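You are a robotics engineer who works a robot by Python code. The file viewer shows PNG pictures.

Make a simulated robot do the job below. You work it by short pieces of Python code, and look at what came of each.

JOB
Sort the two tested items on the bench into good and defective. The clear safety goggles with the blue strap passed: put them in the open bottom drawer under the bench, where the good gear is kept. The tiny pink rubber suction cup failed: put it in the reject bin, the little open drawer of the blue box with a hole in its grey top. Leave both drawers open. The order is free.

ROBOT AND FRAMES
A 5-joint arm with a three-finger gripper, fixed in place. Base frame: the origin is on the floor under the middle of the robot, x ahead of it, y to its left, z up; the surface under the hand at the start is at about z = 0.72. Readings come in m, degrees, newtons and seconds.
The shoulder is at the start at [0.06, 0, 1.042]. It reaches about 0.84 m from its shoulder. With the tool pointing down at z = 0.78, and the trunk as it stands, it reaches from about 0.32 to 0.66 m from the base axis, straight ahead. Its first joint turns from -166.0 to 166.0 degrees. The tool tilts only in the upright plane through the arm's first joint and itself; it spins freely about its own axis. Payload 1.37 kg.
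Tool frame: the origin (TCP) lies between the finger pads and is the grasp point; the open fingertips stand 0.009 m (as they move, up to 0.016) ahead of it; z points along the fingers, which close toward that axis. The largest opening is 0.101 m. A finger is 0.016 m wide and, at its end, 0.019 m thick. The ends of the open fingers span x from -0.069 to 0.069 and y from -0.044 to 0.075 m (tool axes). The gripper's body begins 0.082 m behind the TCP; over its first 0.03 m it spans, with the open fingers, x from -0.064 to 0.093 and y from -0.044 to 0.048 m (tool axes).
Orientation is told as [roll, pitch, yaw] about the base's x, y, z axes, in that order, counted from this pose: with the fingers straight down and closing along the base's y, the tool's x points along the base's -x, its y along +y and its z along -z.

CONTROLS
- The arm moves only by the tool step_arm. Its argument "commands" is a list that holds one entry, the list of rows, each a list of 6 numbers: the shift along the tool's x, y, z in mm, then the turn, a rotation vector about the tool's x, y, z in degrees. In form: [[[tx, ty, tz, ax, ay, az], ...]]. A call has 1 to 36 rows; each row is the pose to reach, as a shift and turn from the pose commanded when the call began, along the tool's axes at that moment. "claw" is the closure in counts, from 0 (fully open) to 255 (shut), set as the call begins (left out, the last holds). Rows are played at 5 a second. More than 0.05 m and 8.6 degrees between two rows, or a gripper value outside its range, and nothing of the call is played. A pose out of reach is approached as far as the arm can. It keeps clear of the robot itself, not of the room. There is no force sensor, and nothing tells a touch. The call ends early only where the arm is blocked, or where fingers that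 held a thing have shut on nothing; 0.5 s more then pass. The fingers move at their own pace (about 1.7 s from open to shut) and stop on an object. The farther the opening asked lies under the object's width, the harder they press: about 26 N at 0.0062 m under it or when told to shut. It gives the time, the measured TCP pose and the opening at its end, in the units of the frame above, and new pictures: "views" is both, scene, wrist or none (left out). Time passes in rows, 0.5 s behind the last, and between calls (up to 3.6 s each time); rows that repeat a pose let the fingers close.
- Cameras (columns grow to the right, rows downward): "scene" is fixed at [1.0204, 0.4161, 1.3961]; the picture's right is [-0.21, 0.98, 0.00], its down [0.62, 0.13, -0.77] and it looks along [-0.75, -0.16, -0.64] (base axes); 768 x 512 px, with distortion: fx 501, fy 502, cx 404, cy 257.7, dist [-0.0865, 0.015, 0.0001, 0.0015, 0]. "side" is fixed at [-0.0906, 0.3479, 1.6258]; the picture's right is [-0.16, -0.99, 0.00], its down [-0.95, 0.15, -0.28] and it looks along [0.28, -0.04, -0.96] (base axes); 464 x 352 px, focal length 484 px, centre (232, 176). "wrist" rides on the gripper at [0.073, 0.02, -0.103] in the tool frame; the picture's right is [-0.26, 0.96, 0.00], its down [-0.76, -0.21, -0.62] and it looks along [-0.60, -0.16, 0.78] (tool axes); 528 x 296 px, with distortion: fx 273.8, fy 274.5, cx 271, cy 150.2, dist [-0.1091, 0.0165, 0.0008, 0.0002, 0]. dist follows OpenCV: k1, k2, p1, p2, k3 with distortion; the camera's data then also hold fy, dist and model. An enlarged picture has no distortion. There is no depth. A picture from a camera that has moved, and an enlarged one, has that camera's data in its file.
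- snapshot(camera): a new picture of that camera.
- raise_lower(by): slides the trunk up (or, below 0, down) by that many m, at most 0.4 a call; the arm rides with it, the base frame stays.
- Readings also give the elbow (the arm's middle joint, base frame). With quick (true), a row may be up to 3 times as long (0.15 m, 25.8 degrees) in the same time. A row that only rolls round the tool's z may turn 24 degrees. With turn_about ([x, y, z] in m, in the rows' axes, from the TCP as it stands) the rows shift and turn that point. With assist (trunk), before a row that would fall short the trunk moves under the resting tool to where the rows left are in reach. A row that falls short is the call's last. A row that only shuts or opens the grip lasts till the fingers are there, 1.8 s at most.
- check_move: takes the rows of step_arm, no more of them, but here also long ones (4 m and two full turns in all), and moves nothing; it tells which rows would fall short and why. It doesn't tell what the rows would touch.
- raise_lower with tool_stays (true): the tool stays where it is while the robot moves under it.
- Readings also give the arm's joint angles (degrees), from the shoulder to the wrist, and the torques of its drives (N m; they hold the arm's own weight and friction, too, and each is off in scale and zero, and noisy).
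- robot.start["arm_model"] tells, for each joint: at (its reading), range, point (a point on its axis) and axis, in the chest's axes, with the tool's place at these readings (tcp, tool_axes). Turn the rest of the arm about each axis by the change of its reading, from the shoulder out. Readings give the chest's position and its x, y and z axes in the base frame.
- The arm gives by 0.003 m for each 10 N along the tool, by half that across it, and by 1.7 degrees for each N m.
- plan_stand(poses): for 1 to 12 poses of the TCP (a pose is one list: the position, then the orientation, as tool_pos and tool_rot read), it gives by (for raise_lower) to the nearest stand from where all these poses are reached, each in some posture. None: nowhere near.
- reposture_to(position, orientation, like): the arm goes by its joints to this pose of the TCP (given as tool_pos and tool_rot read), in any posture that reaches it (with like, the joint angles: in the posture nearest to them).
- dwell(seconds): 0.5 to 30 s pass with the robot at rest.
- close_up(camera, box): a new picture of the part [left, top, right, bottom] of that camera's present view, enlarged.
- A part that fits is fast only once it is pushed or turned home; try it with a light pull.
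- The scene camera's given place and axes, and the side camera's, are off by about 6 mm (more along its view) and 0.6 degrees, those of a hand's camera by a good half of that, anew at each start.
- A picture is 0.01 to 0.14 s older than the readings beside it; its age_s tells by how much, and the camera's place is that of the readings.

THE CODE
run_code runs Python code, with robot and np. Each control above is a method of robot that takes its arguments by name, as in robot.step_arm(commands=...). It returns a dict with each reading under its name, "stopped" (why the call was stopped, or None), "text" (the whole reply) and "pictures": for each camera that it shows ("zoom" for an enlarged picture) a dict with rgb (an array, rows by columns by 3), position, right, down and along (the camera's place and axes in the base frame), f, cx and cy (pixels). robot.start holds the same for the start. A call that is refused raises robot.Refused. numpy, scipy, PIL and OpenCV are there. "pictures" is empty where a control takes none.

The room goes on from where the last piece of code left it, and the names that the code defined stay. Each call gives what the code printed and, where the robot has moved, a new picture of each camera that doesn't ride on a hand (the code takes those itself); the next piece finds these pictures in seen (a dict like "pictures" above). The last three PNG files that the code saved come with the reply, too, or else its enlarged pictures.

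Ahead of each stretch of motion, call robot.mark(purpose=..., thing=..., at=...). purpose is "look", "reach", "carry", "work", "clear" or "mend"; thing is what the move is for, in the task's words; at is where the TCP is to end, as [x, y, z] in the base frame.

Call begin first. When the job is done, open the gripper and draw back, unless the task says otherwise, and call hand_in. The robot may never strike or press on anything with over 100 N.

Request:
begin()

```text
The code runs in /workdir/runs/start0.
time_s: 0.0
tool_pos: [0.2707, 0.3807, 1.0762]
tool_rot: [-0.1, 0.0, 0.1]
grip_width: 0.0982
joint angles: [-60.9, 23.9, 0.0, 78.9, 0.0, 77.2, 60.9]
joint torques: [-0.54, -13.09, 0.62, -5.72, 0.1, -0.09, 0.03]
elbow: [0.1404, 0.145, 1.3351]
trunk travel left (down, up): [-0.441, 0.149]
chest position: [-0.0011, 0.0018, 1.0412]
chest axes: [[1.0, 0.0, 0.0006], [0.0, 1.0, -0.0017], [-0.0006, 0.0017, 1.0]]
at 0 s; pictures: scene, side
```

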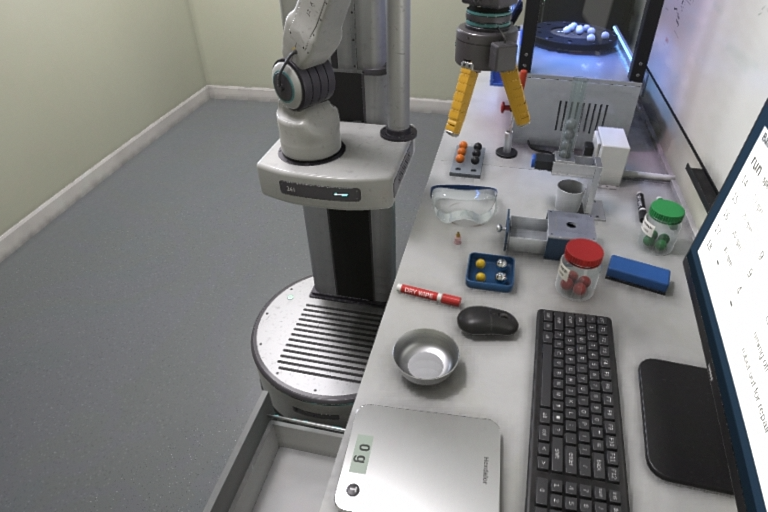

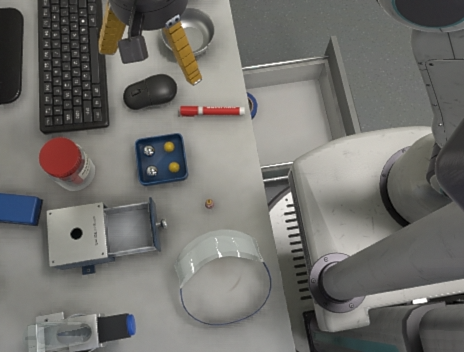

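```python
import json
s=robot.start
for k,v in s.items():
    if k!='pictures': print(k, v)
for k,p in s['pictures'].items():
    print(k,{a:(b if a!='rgb' else b.shape) for a,b in p.items()})
from PIL import Image
def save(p,name,scale=1):
    im=Image.fromarray(np.asarray(p['rgb']).astype(np.uint8))
    if scale!=1: im=im.resize((int(im.width*scale),int(im.height*scale)),Image.LANCZOS)
    im.save(name)
w=robot.snapshot(camera='wrist'); print(w['text']); w0=w['pictures']['wrist']
save(w0,'w0.png',2)
save(s['pictures']['side'],'side0.png',2.5)
save(s['pictures']['scene'],'scene0.png',2)
```

```text
stopped None
text time_s: 0.0
tool_pos: [0.2707, 0.3807, 1.0762]
tool_rot: [-0.1, 0.0, 0.1]
grip_width: 0.0982
joint angles: [-60.9, 23.9, 0.0, 78.9, 0.0, 77.2, 60.9]
joint torques: [-0.54, -13.09, 0.62, -5.72, 0.1, -0.09, 0.03]
elbow: [0.1404, 0.145, 1.3351]
trunk travel left (down, up): [-0.441, 0.149]
chest position: [-0.0011, 0.0018, 1.0412]
chest axes: [[1.0, 0.0, 0.0006], [0.0, 1.0, -0.0017], [-0.0006, 0.0017, 1.0]]
time_s 0.0
tool_pos [0.2707, 0.3807, 1.0762]
tool_rot [-0.1, 0.0, 0.1]
grip_width 0.0982
joint angles [-60.9, 23.9, 0.0, 78.9, 0.0, 77.2, 60.9]
joint torques [-0.54, -13.09, 0.62, -5.72, 0.1, -0.09, 0.03]
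elbow [0.1404, 0.145, 1.3351]
trunk travel left (down, up) [-0.441, 0.149]
chest position [-0.0011, 0.0018, 1.0412]
chest axes [[1.0, 0.0, 0.0006], [0.0, 1.0, -0.0017], [-0.0006, 0.0017, 1.0]]
arm_model {'at': [-60.87, 23.86, 0.0, 78.94, 0.0, 77.17, 60.87], 'range': [[-164.0, 164.0], [-84.0, 118.0], [0.0, 0.0], [2.0, 147.0], [0.0, 0.0], [-115.0, 115.0], [-172.0, 172.0]], 'point': [[0.0605, -0.0015, -0.1563], [0.0606, -0.0017, 0.0], [0.0806, 0.0339, 0.0928], [0.1429, 0.1451, 0.295], [0.1866, 0.2236, 0.3106], [0.2716, 0.3761, 0.2711], [0.2716, 0.3763, 0.2011]], 'axis': [[-0.0006, 0.0017, -1.0], [-0.8735, 0.4868, 0.0013], [0.0, 0.0, 0.0], [-0.8735, 0.4868, 0.0013], [0.0, 0.0, 0.0], [-0.8735, 0.4868, 0.0013], [-0.0003, 0.0022, -1.0]], 'slides': [False, False, False, False, False, False, False], 'tcp': [0.2715, 0.3766, 0.0362], 'tool_axes': [[-1.0, 0.0, 0.0003], [0.0, 1.0, 0.0022], [-0.0003, 0.0022, -1.0]]}
scene {'position': array([1.0204, 0.4161, 1.3961]), 'right': array([-0.2097,  0.9778,  0.    ]), 'down': array([ 0.6242,  0.1339, -0.7697]), 'along': array([-0.7526, -0.1614, -0.6384]), 'f': 501.0, 'cx': 404.0, 'cy': 257.7, 'fy': 502.0, 'dist': array([-0.0865,  0.015 ,  0.0001,  0.0015,  0.    ]), 'model': 'radial', 'age_s': 0.09, 'rgb': (512, 768, 3)}
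wrist {'position': array([0.1969, 0.4011, 1.1788]), 'right': array([ 2.646e-01,  9.644e-01, -7.000e-04]), 'down': array([ 0.756, -0.207,  0.621]), 'along': array([ 0.5988, -0.1648, -0.7838]), 'f': 273.8, 'cx': 271.0, 'cy': 150.2, 'fy': 274.5, 'dist': array([-0.1091,  0.0165,  0.0008,  0.0002,  0.    ]), 'model': 'radial', 'age_s': 0.037, 'rgb': (296, 528, 3)}
side {'position': array([-0.0906,  0.3479,  1.6258]), 'right': array([-0.1602, -0.9871,  0.    ]), 'down': array([-0.9474,  0.1537, -0.2806]), 'along': array([ 0.277 , -0.0449, -0.9598]), 'f': 483.6, 'cx': 232.0, 'cy': 176.0, 'age_s': 0.067, 'rgb': (352, 464, 3)}
taken
at 0 s; pictures: w0.png, side0.png, scene0.png
```

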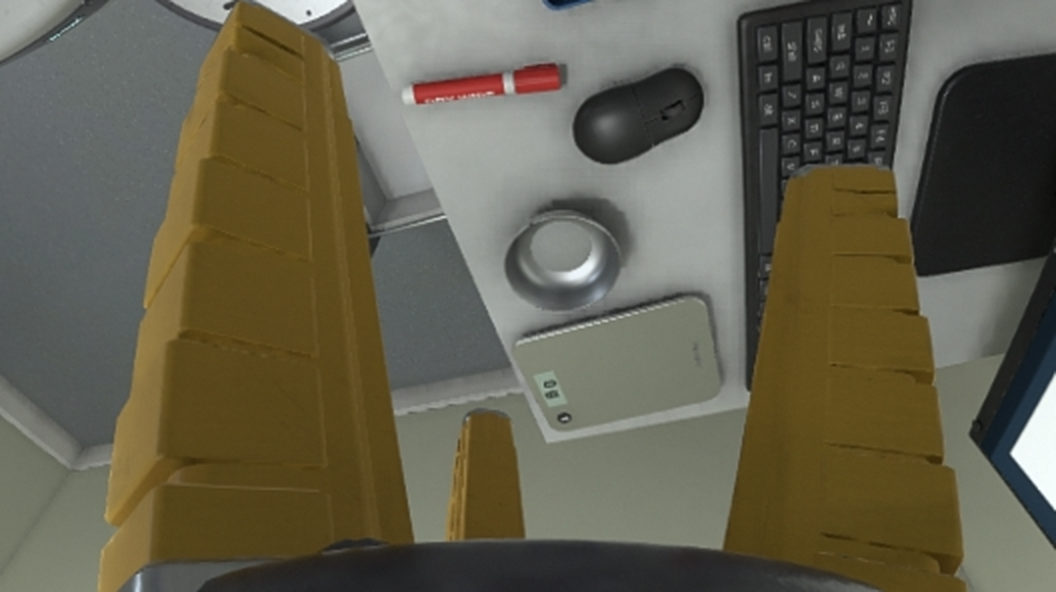

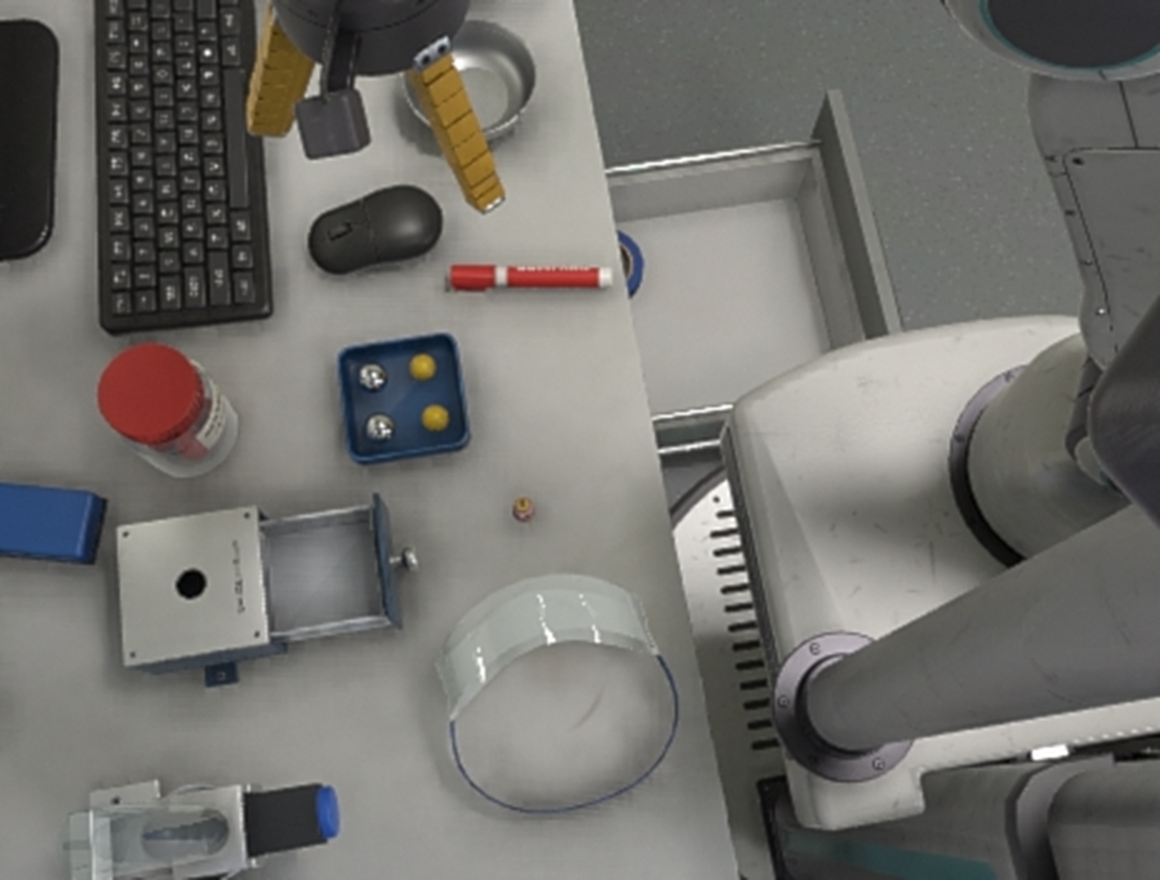

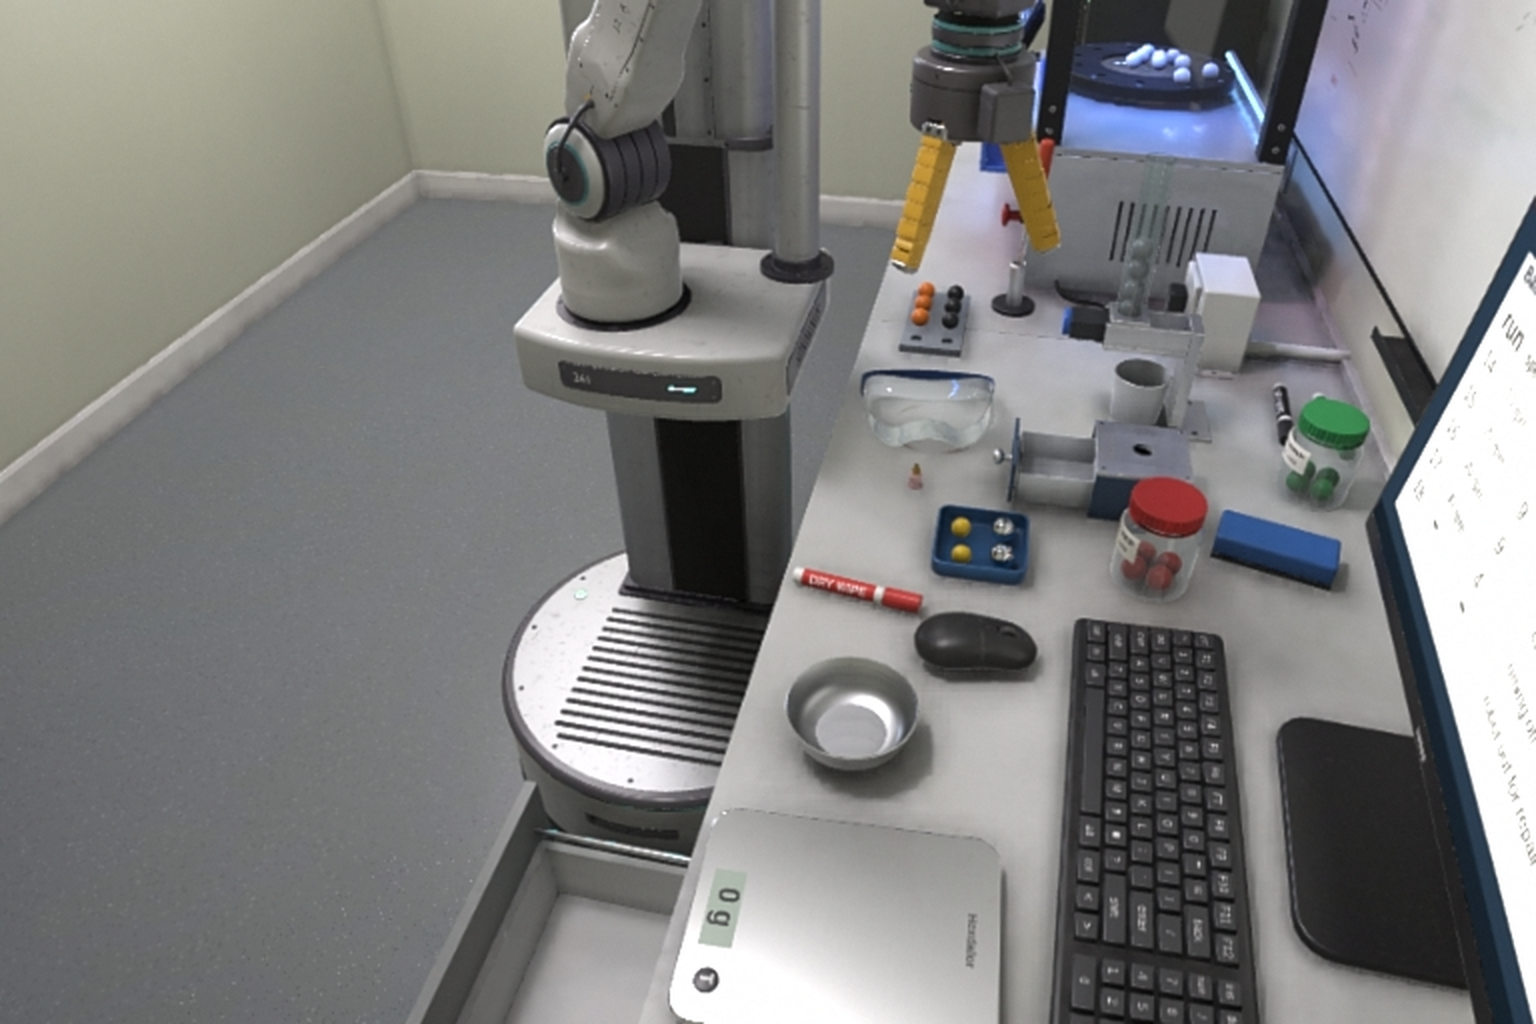

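```python
import cv2
Z={}
def zoom(cam,box,name):
    r=robot.close_up(camera=cam,box=box)
    p=r['pictures']['zoom']; Z[name]=p; save(p,name+'.png')
    print(name,{a:(b if a!='rgb' else b.shape) for a,b in p.items()})
    return p
zoom('scene',[420,170,520,260],'sc_g')
zoom('side',[160,190,290,340],'si_g')
zoom('scene',[437,220,479,256],'sc_c')
```

```text
sc_g {'position': array([1.0204, 0.4161, 1.3961]), 'right': array([-0.2097,  0.9778,  0.    ]), 'down': array([ 0.6242,  0.1339, -0.7697]), 'along': array([-0.7526, -0.1614, -0.6384]), 'f': 2836.5, 'cx': 8.2, 'cy': 498.9, 'age_s': 0.09, 'rgb': (512, 768, 3)}
si_g {'position': array([-0.0906,  0.3479,  1.6258]), 'right': array([-0.1602, -0.9871,  0.    ]), 'down': array([-0.9474,  0.1537, -0.2806]), 'along': array([ 0.277 , -0.0449, -0.9598]), 'f': 1134.7, 'cx': 248.4, 'cy': -32.9, 'age_s': 0.067, 'rgb': (352, 464, 3)}
sc_c {'position': array([1.0204, 0.4161, 1.3961]), 'right': array([-0.2097,  0.9778,  0.    ]), 'down': array([ 0.6242,  0.1339, -0.7697]), 'along': array([-0.7526, -0.1614, -0.6384]), 'f': 6963.6, 'cx': -367.5, 'cy': 529.2, 'age_s': 0.09, 'rgb': (512, 768, 3)}
at 0 s; pictures: sc_g.png, si_g.png, sc_c.png
```

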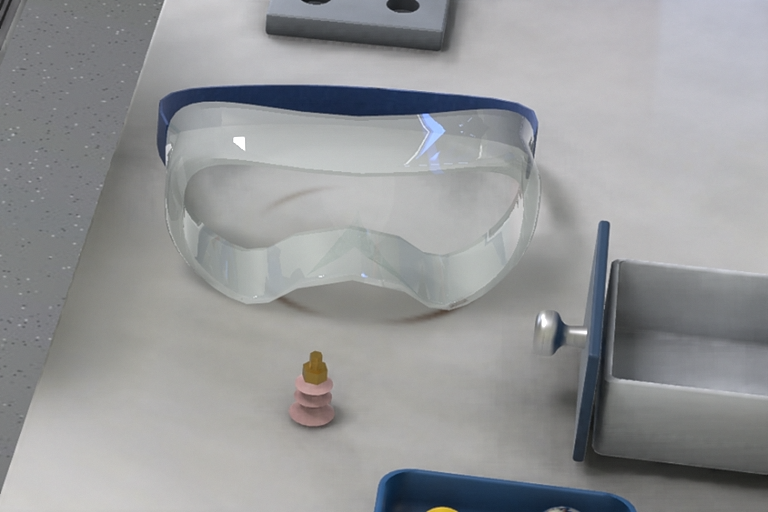

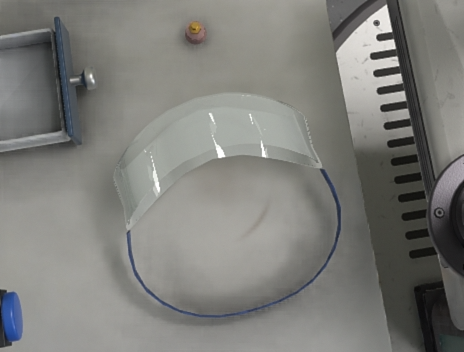

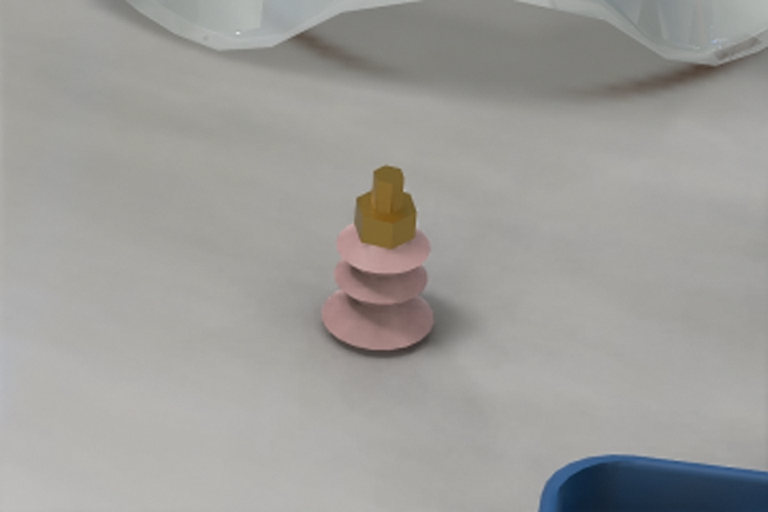

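```python
zoom('side',[190,189,230,219],'si_c')
zoom('side',[40,180,180,285],'si_b')
zoom('scene',[485,195,605,275],'sc_b')
for n in ['si_c','si_b']: save(Z[n],n+'.png',2)
```

```text
si_c {'position': array([-0.0906,  0.3479,  1.6258]), 'right': array([-0.1602, -0.9871,  0.    ]), 'down': array([-0.9474,  0.1537, -0.2806]), 'along': array([ 0.277 , -0.0449, -0.9598]), 'f': 5609.2, 'cx': 487.2, 'cy': -148.8, 'age_s': 0.067, 'rgb': (352, 464, 3)}
si_b {'position': array([-0.0906,  0.3479,  1.6258]), 'right': array([-0.1602, -0.9871,  0.    ]), 'down': array([-0.9474,  0.1537, -0.2806]), 'along': array([ 0.277 , -0.0449, -0.9598]), 'f': 1602.6, 'cx': 636.3, 'cy': -11.3, 'age_s': 0.067, 'rgb': (352, 464, 3)}
sc_b {'position': array([1.0204, 0.4161, 1.3961]), 'right': array([-0.2097,  0.9778,  0.    ]), 'down': array([ 0.6242,  0.1339, -0.7697]), 'along': array([-0.7526, -0.1614, -0.6384]), 'f': 3139.1, 'cx': -508.4, 'cy': 399.9, 'age_s': 0.09, 'rgb': (512, 768, 3)}
at 0 s; pictures: sc_b.png, si_c.png, si_b.png
```

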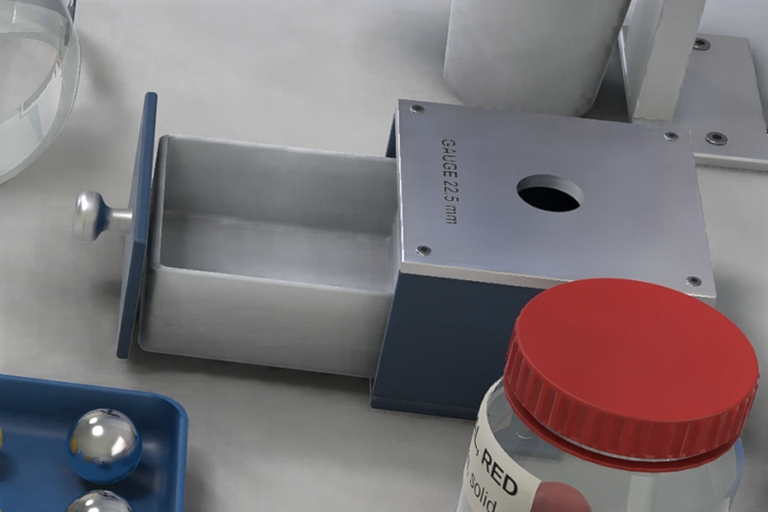

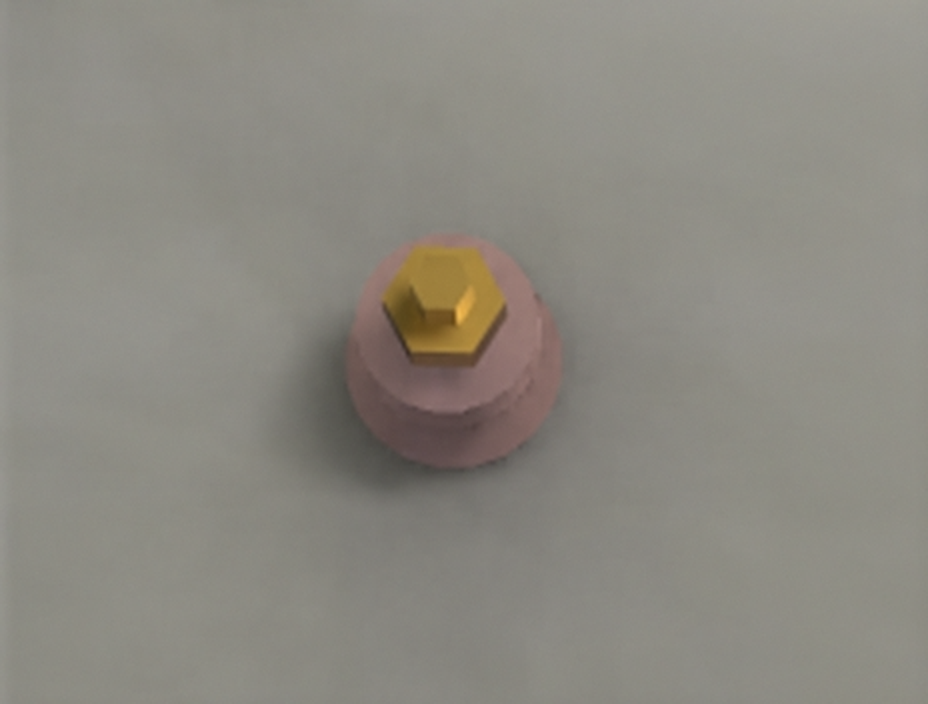

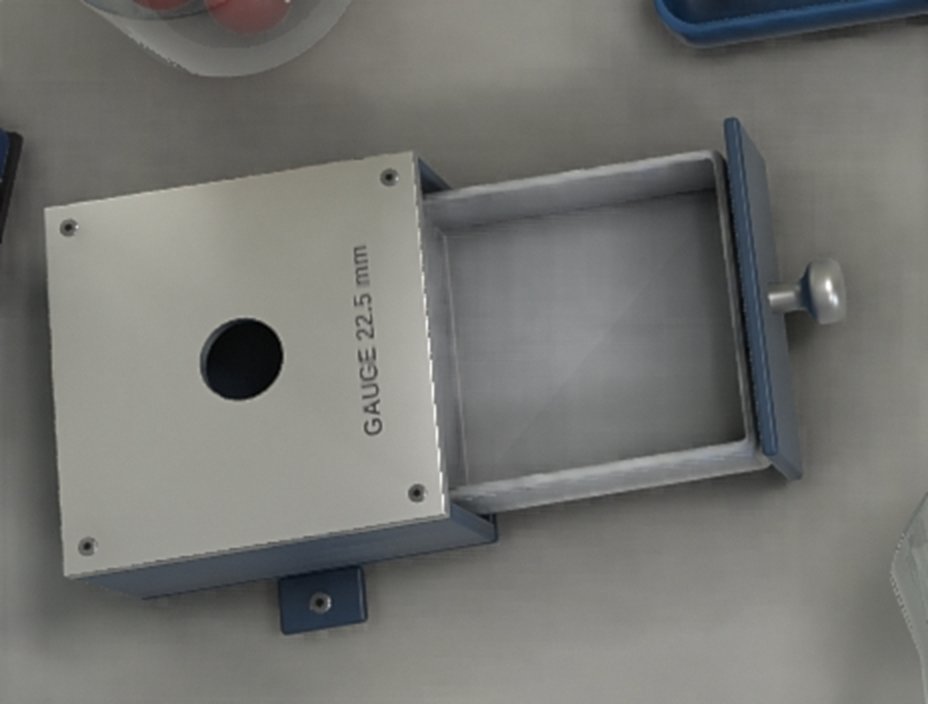

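```python
zoom('side',[220,20,400,200],'si_d')
zoom('scene',[180,370,390,510],'sc_d')
zoom('scene',[400,0,610,140],'sc_h')
for n in ['si_d']: save(Z[n],n+'.png',2)
```

```text
si_d {'position': array([-0.0906,  0.3479,  1.6258]), 'right': array([-0.1602, -0.9871,  0.    ]), 'down': array([-0.9474,  0.1537, -0.2806]), 'along': array([ 0.277 , -0.0449, -0.9598]), 'f': 945.6, 'cx': 79.5, 'cy': 305.1, 'age_s': 0.067, 'rgb': (352, 464, 3)}
sc_d {'position': array([1.0204, 0.4161, 1.3961]), 'right': array([-0.2097,  0.9778,  0.    ]), 'down': array([ 0.6242,  0.1339, -0.7697]), 'along': array([-0.7526, -0.1614, -0.6384]), 'f': 1713.0, 'cx': 807.6, 'cy': -384.9, 'age_s': 0.09, 'rgb': (512, 768, 3)}
sc_h {'position': array([1.0204, 0.4161, 1.3961]), 'right': array([-0.2097,  0.9778,  0.    ]), 'down': array([ 0.6242,  0.1339, -0.7697]), 'along': array([-0.7526, -0.1614, -0.6384]), 'f': 1724.7, 'cx': 24.2, 'cy': 918.3, 'age_s': 0.09, 'rgb': (512, 768, 3)}
at 0 s; pictures: sc_d.png, sc_h.png, si_d.png
```

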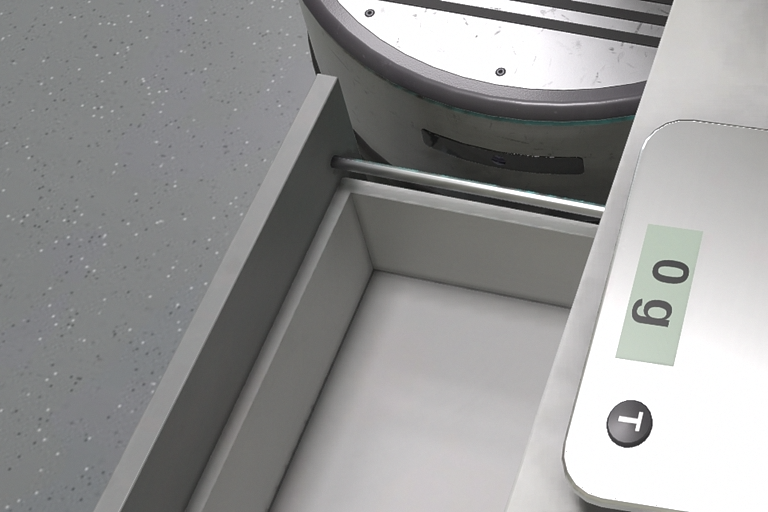

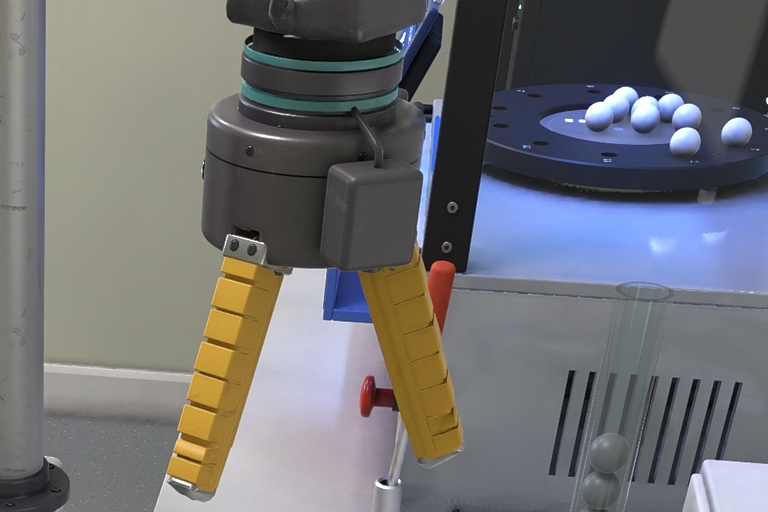

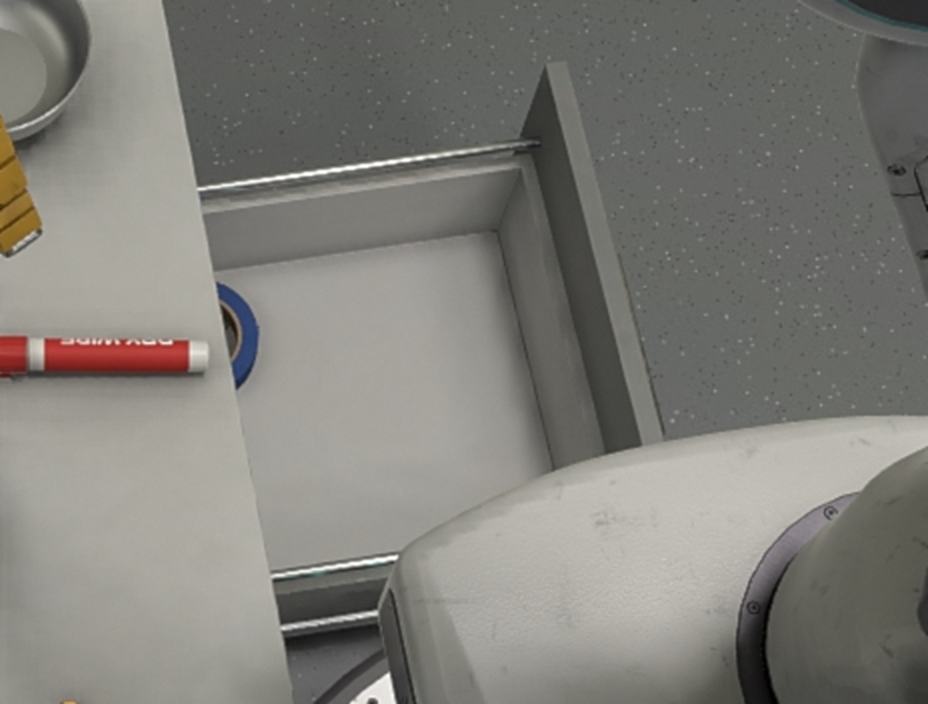

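```python
def ray(p,uv):
    u,v=uv
    f=p['f']; fy=p.get('fy',f)
    if 'dist' in p and p['dist'] is not None:
        K=np.array([[f,0,p['cx']],[0,fy,p['cy']],[0,0,1.]])
        x,y=cv2.undistortPoints(np.array([[[u,v]]],float),K,np.array(p['dist'],float))[0,0]
    else:
        x=(u-p['cx'])/f; y=(v-p['cy'])/fy
    d=np.array(p['along'])+x*np.array(p['right'])+y*np.array(p['down'])
    return np.array(p['position'],float), d/np.linalg.norm(d)
def atz(p,uv,z):
    o,d=ray(p,uv); return o+d*(z-o[2])/d[2]
def tri(*obs):
    A=np.zeros((3,3));b=np.zeros(3);rs=[]
    for p,uv in obs:
        o,d=ray(p,uv); M=np.eye(3)-np.outer(d,d); A+=M; b+=M@o; rs.append((o,M))
    X=np.linalg.solve(A,b)
    return X,[float(np.linalg.norm(M@(X-o))) for o,M in rs]
def proj(p,X):
    X=np.atleast_2d(np.array(X,float))-np.array(p['position'])
    c=np.stack([X@np.array(p['right']),X@np.array(p['down']),X@np.array(p['along'])],1)
    f=p['f']; fy=p.get('fy',f)
    K=np.array([[f,0,p['cx']],[0,fy,p['cy']],[0,0,1.]])
    dist=np.array(p['dist'],float) if p.get('dist') is not None else np.zeros(5)
    return cv2.projectPoints(c,np.zeros(3),np.zeros(3),K,dist)[0][:,0]
np.set_printoptions(precision=4,suppress=True)
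h=lambda u,v:(u/2,v/2)
print('cup top',tri((Z['sc_c'],(388,173)),(Z['si_c'],h(440,284))))
print('cup base',tri((Z['sc_c'],(378,316)),(Z['si_c'],h(454,360))))
# box screws
for n,a,b in [('s1',(417,108),(417,492)),('s2',(423,250),(389,177)),('s3',(693,281),(69,227)),('s4',(671,135),(87,546)),('hole',(551,192),(241,359)),
  ('dr front far top',(151,94),(768,450)),('dr front near top',(140,247),(731,120)),('dr in near',(155,266),(716,153)),('dr in far',(164,137),(751,441)),('box base near',(372,406),(452,190))]:
    print(n,tri((Z['sc_b'],a),(Z['si_b'],h(*b))))
```

```text
cup top (array([0.1257, 0.3522, 0.7324]), [0.004973226859451829, 0.004973226859451856])
cup base (array([0.1259, 0.3524, 0.7038]), [0.00482490276091028, 0.004824902760910252])
s1 (array([0.0523, 0.549 , 0.7687]), [0.006190462467201305, 0.006190462467201358])
s2 (array([0.1389, 0.5494, 0.7696]), [0.005797227127988033, 0.005797227127987844])
s3 (array([0.1383, 0.6358, 0.7706]), [0.0060254314916397675, 0.006025431491639929])
s4 (array([0.0517, 0.6356, 0.7699]), [0.006537237935426261, 0.0065372379354263505])
hole (array([0.0952, 0.5927, 0.7693]), [0.005967115445474553, 0.005967115445474669])
dr front far top (array([0.0502, 0.4571, 0.7596]), [0.006007792954025152, 0.006007792954025109])
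dr front near top (array([0.143 , 0.4574, 0.7589]), [0.005223661971289179, 0.005223661971289071])
dr in near (array([0.1372, 0.4639, 0.7476]), [0.0054720865482638355, 0.005472086548263865])
dr in far (array([0.0556, 0.4636, 0.7454]), [0.005708499570374616, 0.005708499570374668])
box base near (array([0.1483, 0.5448, 0.709 ]), [0.007184549716185743, 0.007184549716185787])
at 0 s; pictures: none, as the robot has not moved
```

```python
# bottom drawer: use lines. near-robot front corners seen in scene; far front corners seen in side
for z in [0.08,0.1,0.12,0.14,0.16,0.2,0.24,0.28,0.32]:
    print(z,'floor corner sc',atz(Z['sc_d'],(374,269),z),atz(Z['sc_d'],(270,510),z),'side',atz(Z['si_d'],h(497,232),z),atz(Z['si_d'],h(553,468),z))
for z in [0.2,0.24,0.28,0.32,0.36]:
    print(z,'front top sc',atz(Z['sc_d'],(337,77),z),atz(Z['sc_d'],(122,510),z),'side',atz(Z['si_d'],h(547,63),z),atz(Z['si_d'],h(643,443),z))
for z in [0.16,0.2,0.24,0.28,0.32]:
    print(z,'rim sc',atz(Z['sc_d'],(352,193),z),atz(Z['sc_d'],(592,236),z),'side',atz(Z['si_d'],h(523,166),z),atz(Z['si_d'],h(204,214),z))
for z in [0.71,0.72]:
    print('edge',atz(Z['si_d'],h(162,0),z),atz(Z['si_d'],h(292,700),z),atz(Z['sc_d'],(672,0),z),atz(Z['sc_d'],(505,510),z))
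zoom('wrist',[180,0,400,124],'w_a')
zoom('wrist',[220,100,440,224],'w_b')
zoom('wrist',[340,0,500,90],'w_c')
for n in ['w_a','w_b','w_c']: save(Z[n],n+'.png',2)
```

```text
0.08 floor corner sc [ 0.3692 -0.089   0.08  ] [ 0.5642 -0.0877  0.08  ] side [ 0.6583 -0.0833  0.08  ] [ 0.4279 -0.0837  0.08  ]
0.1 floor corner sc [ 0.3791 -0.0814  0.1   ] [ 0.5711 -0.0801  0.1   ] side [ 0.6486 -0.0777  0.1   ] [ 0.4212 -0.0781  0.1   ]
0.12 floor corner sc [ 0.389  -0.0737  0.12  ] [ 0.578  -0.0724  0.12  ] side [ 0.6389 -0.0721  0.12  ] [ 0.4145 -0.0725  0.12  ]
0.14 floor corner sc [ 0.3989 -0.066   0.14  ] [ 0.585  -0.0647  0.14  ] side [ 0.6293 -0.0665  0.14  ] [ 0.4078 -0.067   0.14  ]
0.16 floor corner sc [ 0.4088 -0.0583  0.16  ] [ 0.5919 -0.0571  0.16  ] side [ 0.6196 -0.0609  0.16  ] [ 0.4011 -0.0614  0.16  ]
0.2 floor corner sc [ 0.4286 -0.043   0.2   ] [ 0.6058 -0.0418  0.2   ] side [ 0.6002 -0.0498  0.2   ] [ 0.3876 -0.0502  0.2   ]
0.24 floor corner sc [ 0.4484 -0.0276  0.24  ] [ 0.6196 -0.0265  0.24  ] side [ 0.5808 -0.0386  0.24  ] [ 0.3742 -0.039   0.24  ]
0.28 floor corner sc [ 0.4682 -0.0123  0.28  ] [ 0.6335 -0.0112  0.28  ] side [ 0.5614 -0.0275  0.28  ] [ 0.3608 -0.0279  0.28  ]
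0.32 floor corner sc [0.488  0.0031 0.32  ] [0.6474 0.0042 0.32  ] side [ 0.542  -0.0163  0.32  ] [ 0.3474 -0.0167  0.32  ]
0.2 front top sc [ 0.2757 -0.1409  0.2   ] [ 0.6266 -0.1389  0.2   ] side [ 0.7504 -0.1258  0.2   ] [ 0.397  -0.1265  0.2   ]
0.24 front top sc [ 0.3006 -0.1222  0.24  ] [ 0.6398 -0.1203  0.24  ] side [ 0.7268 -0.1125  0.24  ] [ 0.3833 -0.1132  0.24  ]
0.28 front top sc [ 0.3255 -0.1036  0.28  ] [ 0.6529 -0.1018  0.28  ] side [ 0.7032 -0.0992  0.28  ] [ 0.3697 -0.0999  0.28  ]
0.32 front top sc [ 0.3504 -0.085   0.32  ] [ 0.6661 -0.0832  0.32  ] side [ 0.6796 -0.0859  0.32  ] [ 0.356  -0.0866  0.32  ]
0.36 front top sc [ 0.3753 -0.0664  0.36  ] [ 0.6793 -0.0647  0.36  ] side [ 0.656  -0.0726  0.36  ] [ 0.3423 -0.0733  0.36  ]
0.16 rim sc [ 0.3511 -0.1018  0.16  ] [0.3468 0.0982 0.16  ] side [ 0.678  -0.0965  0.16  ] [0.6767 0.1843 0.16  ]
0.2 rim sc [ 0.3728 -0.0851  0.2   ] [0.3686 0.1085 0.2   ] side [ 0.657  -0.0843  0.2   ] [0.6558 0.1887 0.2   ]
0.24 rim sc [ 0.3944 -0.0683  0.24  ] [0.3903 0.1188 0.24  ] side [ 0.636  -0.0722  0.24  ] [0.6348 0.1932 0.24  ]
0.28 rim sc [ 0.4161 -0.0515  0.28  ] [0.4121 0.1291 0.28  ] side [ 0.615  -0.0601  0.28  ] [0.6139 0.1977 0.28  ]
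0.32 rim sc [ 0.4378 -0.0348  0.32  ] [0.4339 0.1393 0.32  ] side [ 0.5941 -0.048   0.32  ] [0.593  0.2021 0.32  ]
edge [0.523  0.2467 0.71  ] [0.1171 0.2472 0.71  ] [0.5166 0.2396 0.71  ] [0.7636 0.2419 0.71  ]
edge [0.5163 0.2478 0.72  ] [0.1149 0.2483 0.72  ] [0.524  0.2422 0.72  ] [0.7673 0.2444 0.72  ]
w_a {'position': array([0.1969, 0.4011, 1.1788]), 'right': array([ 0.2646,  0.9644, -0.0007]), 'down': array([ 0.756, -0.207,  0.621]), 'along': array([ 0.5988, -0.1648, -0.7838]), 'f': 609.1, 'cx': 217.7, 'cy': 354.5, 'age_s': 0.037, 'rgb': (296, 528, 3)}
w_b {'position': array([0.1969, 0.4011, 1.1788]), 'right': array([ 0.2646,  0.9644, -0.0007]), 'down': array([ 0.756, -0.207,  0.621]), 'along': array([ 0.5988, -0.1648, -0.7838]), 'f': 624.1, 'cx': 120.0, 'cy': 119.9, 'age_s': 0.037, 'rgb': (296, 528, 3)}
w_c {'position': array([0.1969, 0.4011, 1.1788]), 'right': array([ 0.2646,  0.9644, -0.0007]), 'down': array([ 0.756, -0.207,  0.621]), 'along': array([ 0.5988, -0.1648, -0.7838]), 'f': 749.1, 'cx': -184.6, 'cy': 462.5, 'age_s': 0.037, 'rgb': (296, 528, 3)}
at 0 s; pictures: w_a.png, w_b.png, w_c.png
```

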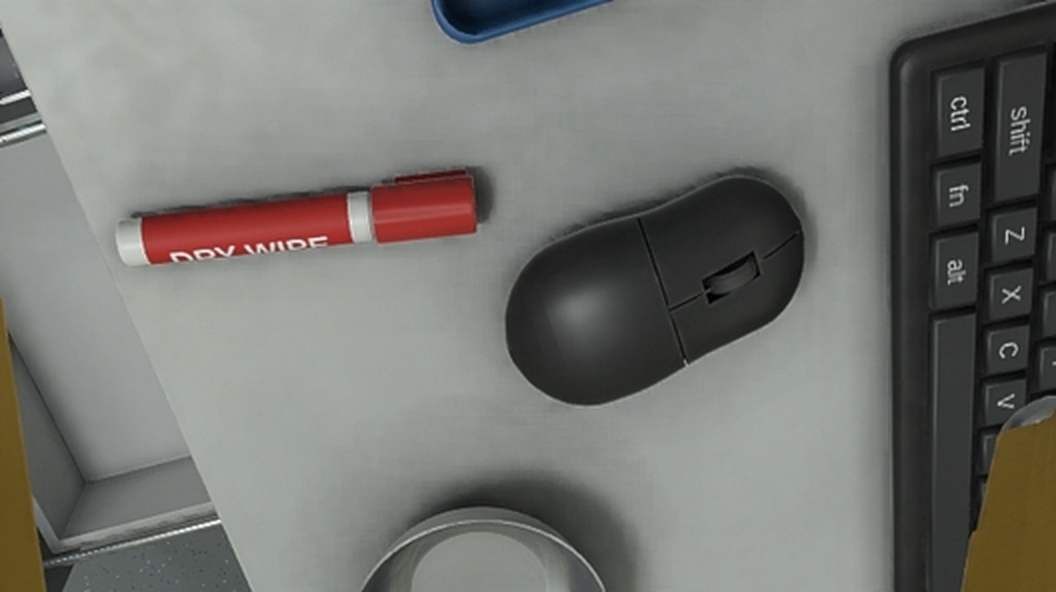

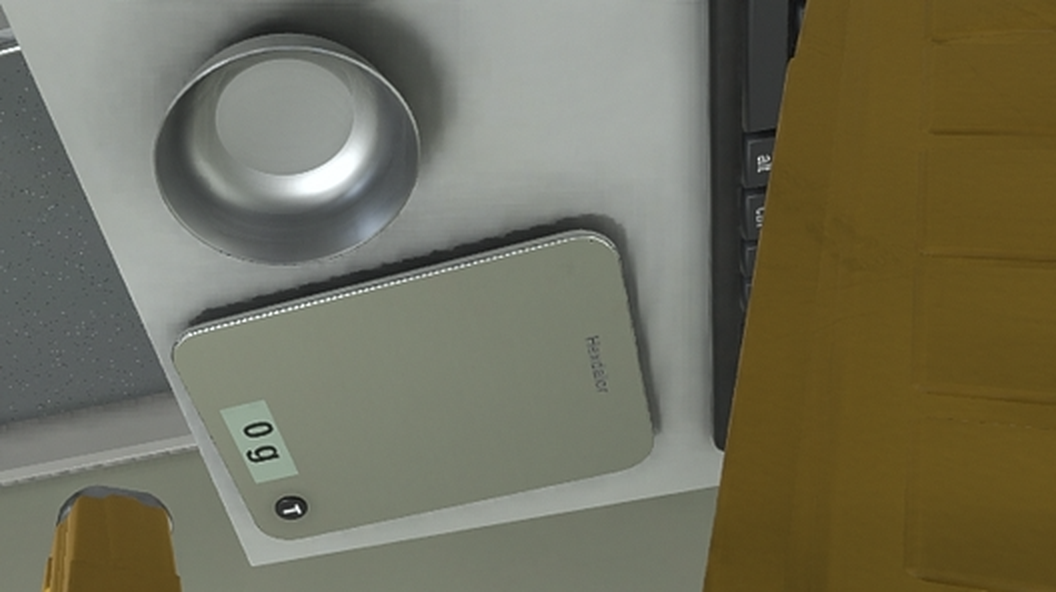

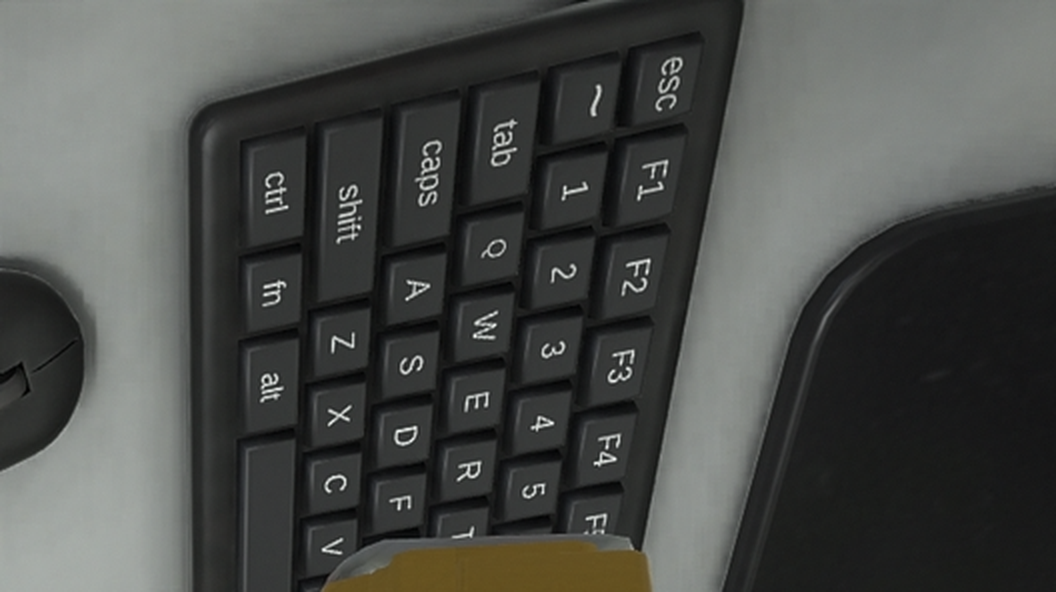

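```python
zoom('scene',[520,300,640,380],'sc_k')
zoom('side',[20,50,140,140],'si_k')
zoom('side',[115,50,255,155],'si_m')
for n in ['si_k','si_m']: save(Z[n],n+'.png',2)
```

```text
sc_k {'position': array([1.0204, 0.4161, 1.3961]), 'right': array([-0.2097,  0.9778,  0.    ]), 'down': array([ 0.6242,  0.1339, -0.7697]), 'along': array([-0.7526, -0.1614, -0.6384]), 'f': 3085.8, 'cx': -717.6, 'cy': -259.1, 'age_s': 0.09, 'rgb': (512, 768, 3)}
si_k {'position': array([-0.0906,  0.3479,  1.6258]), 'right': array([-0.1602, -0.9871,  0.    ]), 'down': array([-0.9474,  0.1537, -0.2806]), 'along': array([ 0.277 , -0.0449, -0.9598]), 'f': 1869.7, 'cx': 819.7, 'cy': 489.2, 'age_s': 0.067, 'rgb': (352, 464, 3)}
si_m {'position': array([-0.0906,  0.3479,  1.6258]), 'right': array([-0.1602, -0.9871,  0.    ]), 'down': array([-0.9474,  0.1537, -0.2806]), 'along': array([ 0.277 , -0.0449, -0.9598]), 'f': 1602.6, 'cx': 387.8, 'cy': 419.6, 'age_s': 0.067, 'rgb': (352, 464, 3)}
at 0 s; pictures: sc_k.png, si_k.png, si_m.png
```

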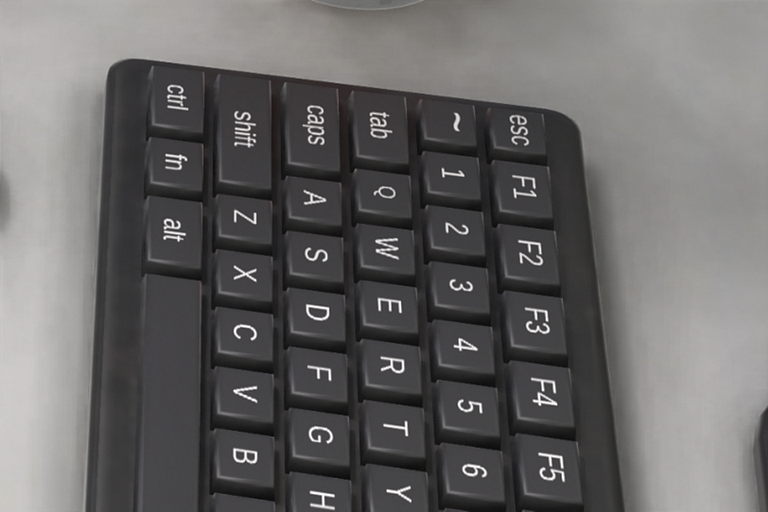

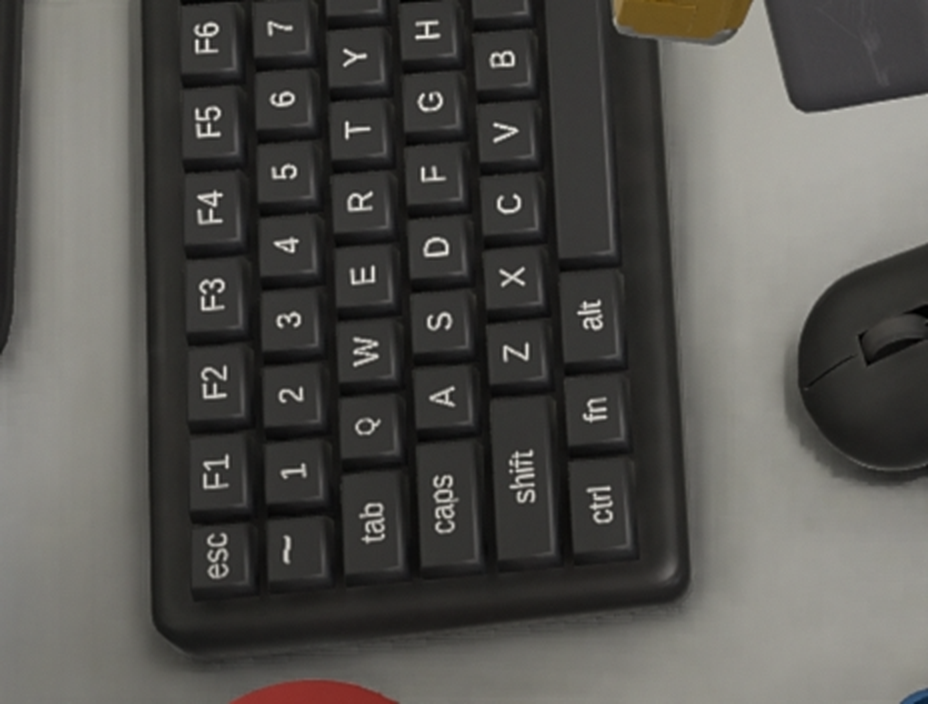

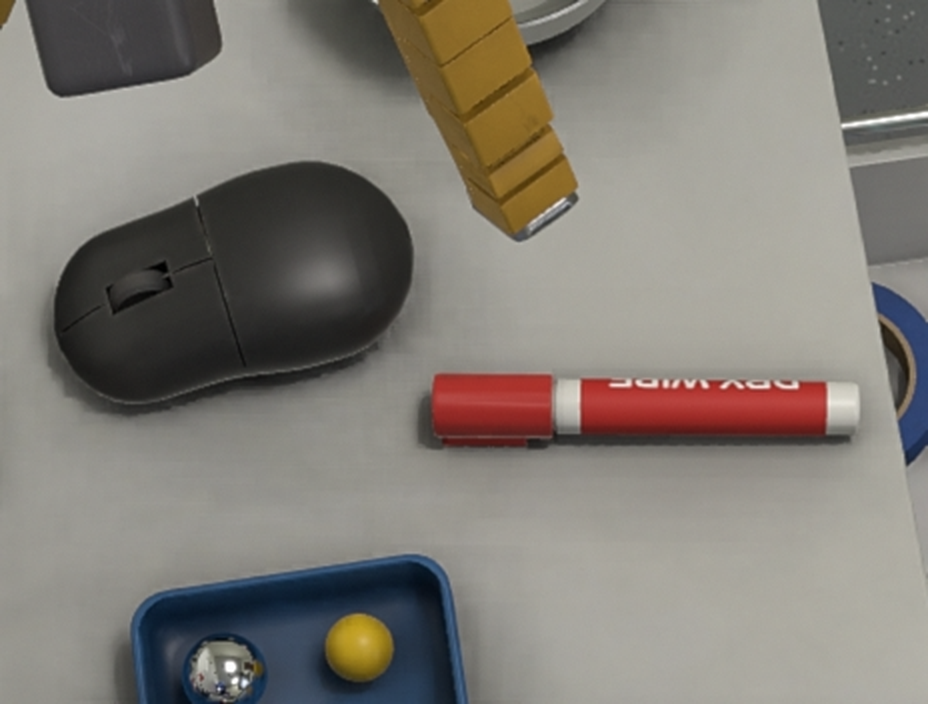

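```python
zoom('scene',[385,245,535,345],'sc_m')
zoom('side',[90,0,220,98],'si_h')
zoom('side',[120,125,200,185],'si_t')
for n in ['si_h','si_t']: save(Z[n],n+'.png',2)
```

```text
sc_m {'position': array([1.0204, 0.4161, 1.3961]), 'right': array([-0.2097,  0.9778,  0.    ]), 'down': array([ 0.6242,  0.1339, -0.7697]), 'along': array([-0.7526, -0.1614, -0.6384]), 'f': 2547.7, 'cx': 96.9, 'cy': 65.1, 'age_s': 0.09, 'rgb': (512, 768, 3)}
si_h {'position': array([-0.0906,  0.3479,  1.6258]), 'right': array([-0.1602, -0.9871,  0.    ]), 'down': array([-0.9474,  0.1537, -0.2806]), 'along': array([ 0.277 , -0.0449, -0.9598]), 'f': 1725.9, 'cx': 506.8, 'cy': 628.2, 'age_s': 0.067, 'rgb': (352, 464, 3)}
si_t {'position': array([-0.0906,  0.3479,  1.6258]), 'right': array([-0.1602, -0.9871,  0.    ]), 'down': array([-0.9474,  0.1537, -0.2806]), 'along': array([ 0.277 , -0.0449, -0.9598]), 'f': 2804.6, 'cx': 649.6, 'cy': 297.8, 'age_s': 0.067, 'rgb': (352, 464, 3)}
at 0 s; pictures: sc_m.png, si_h.png, si_t.png
```

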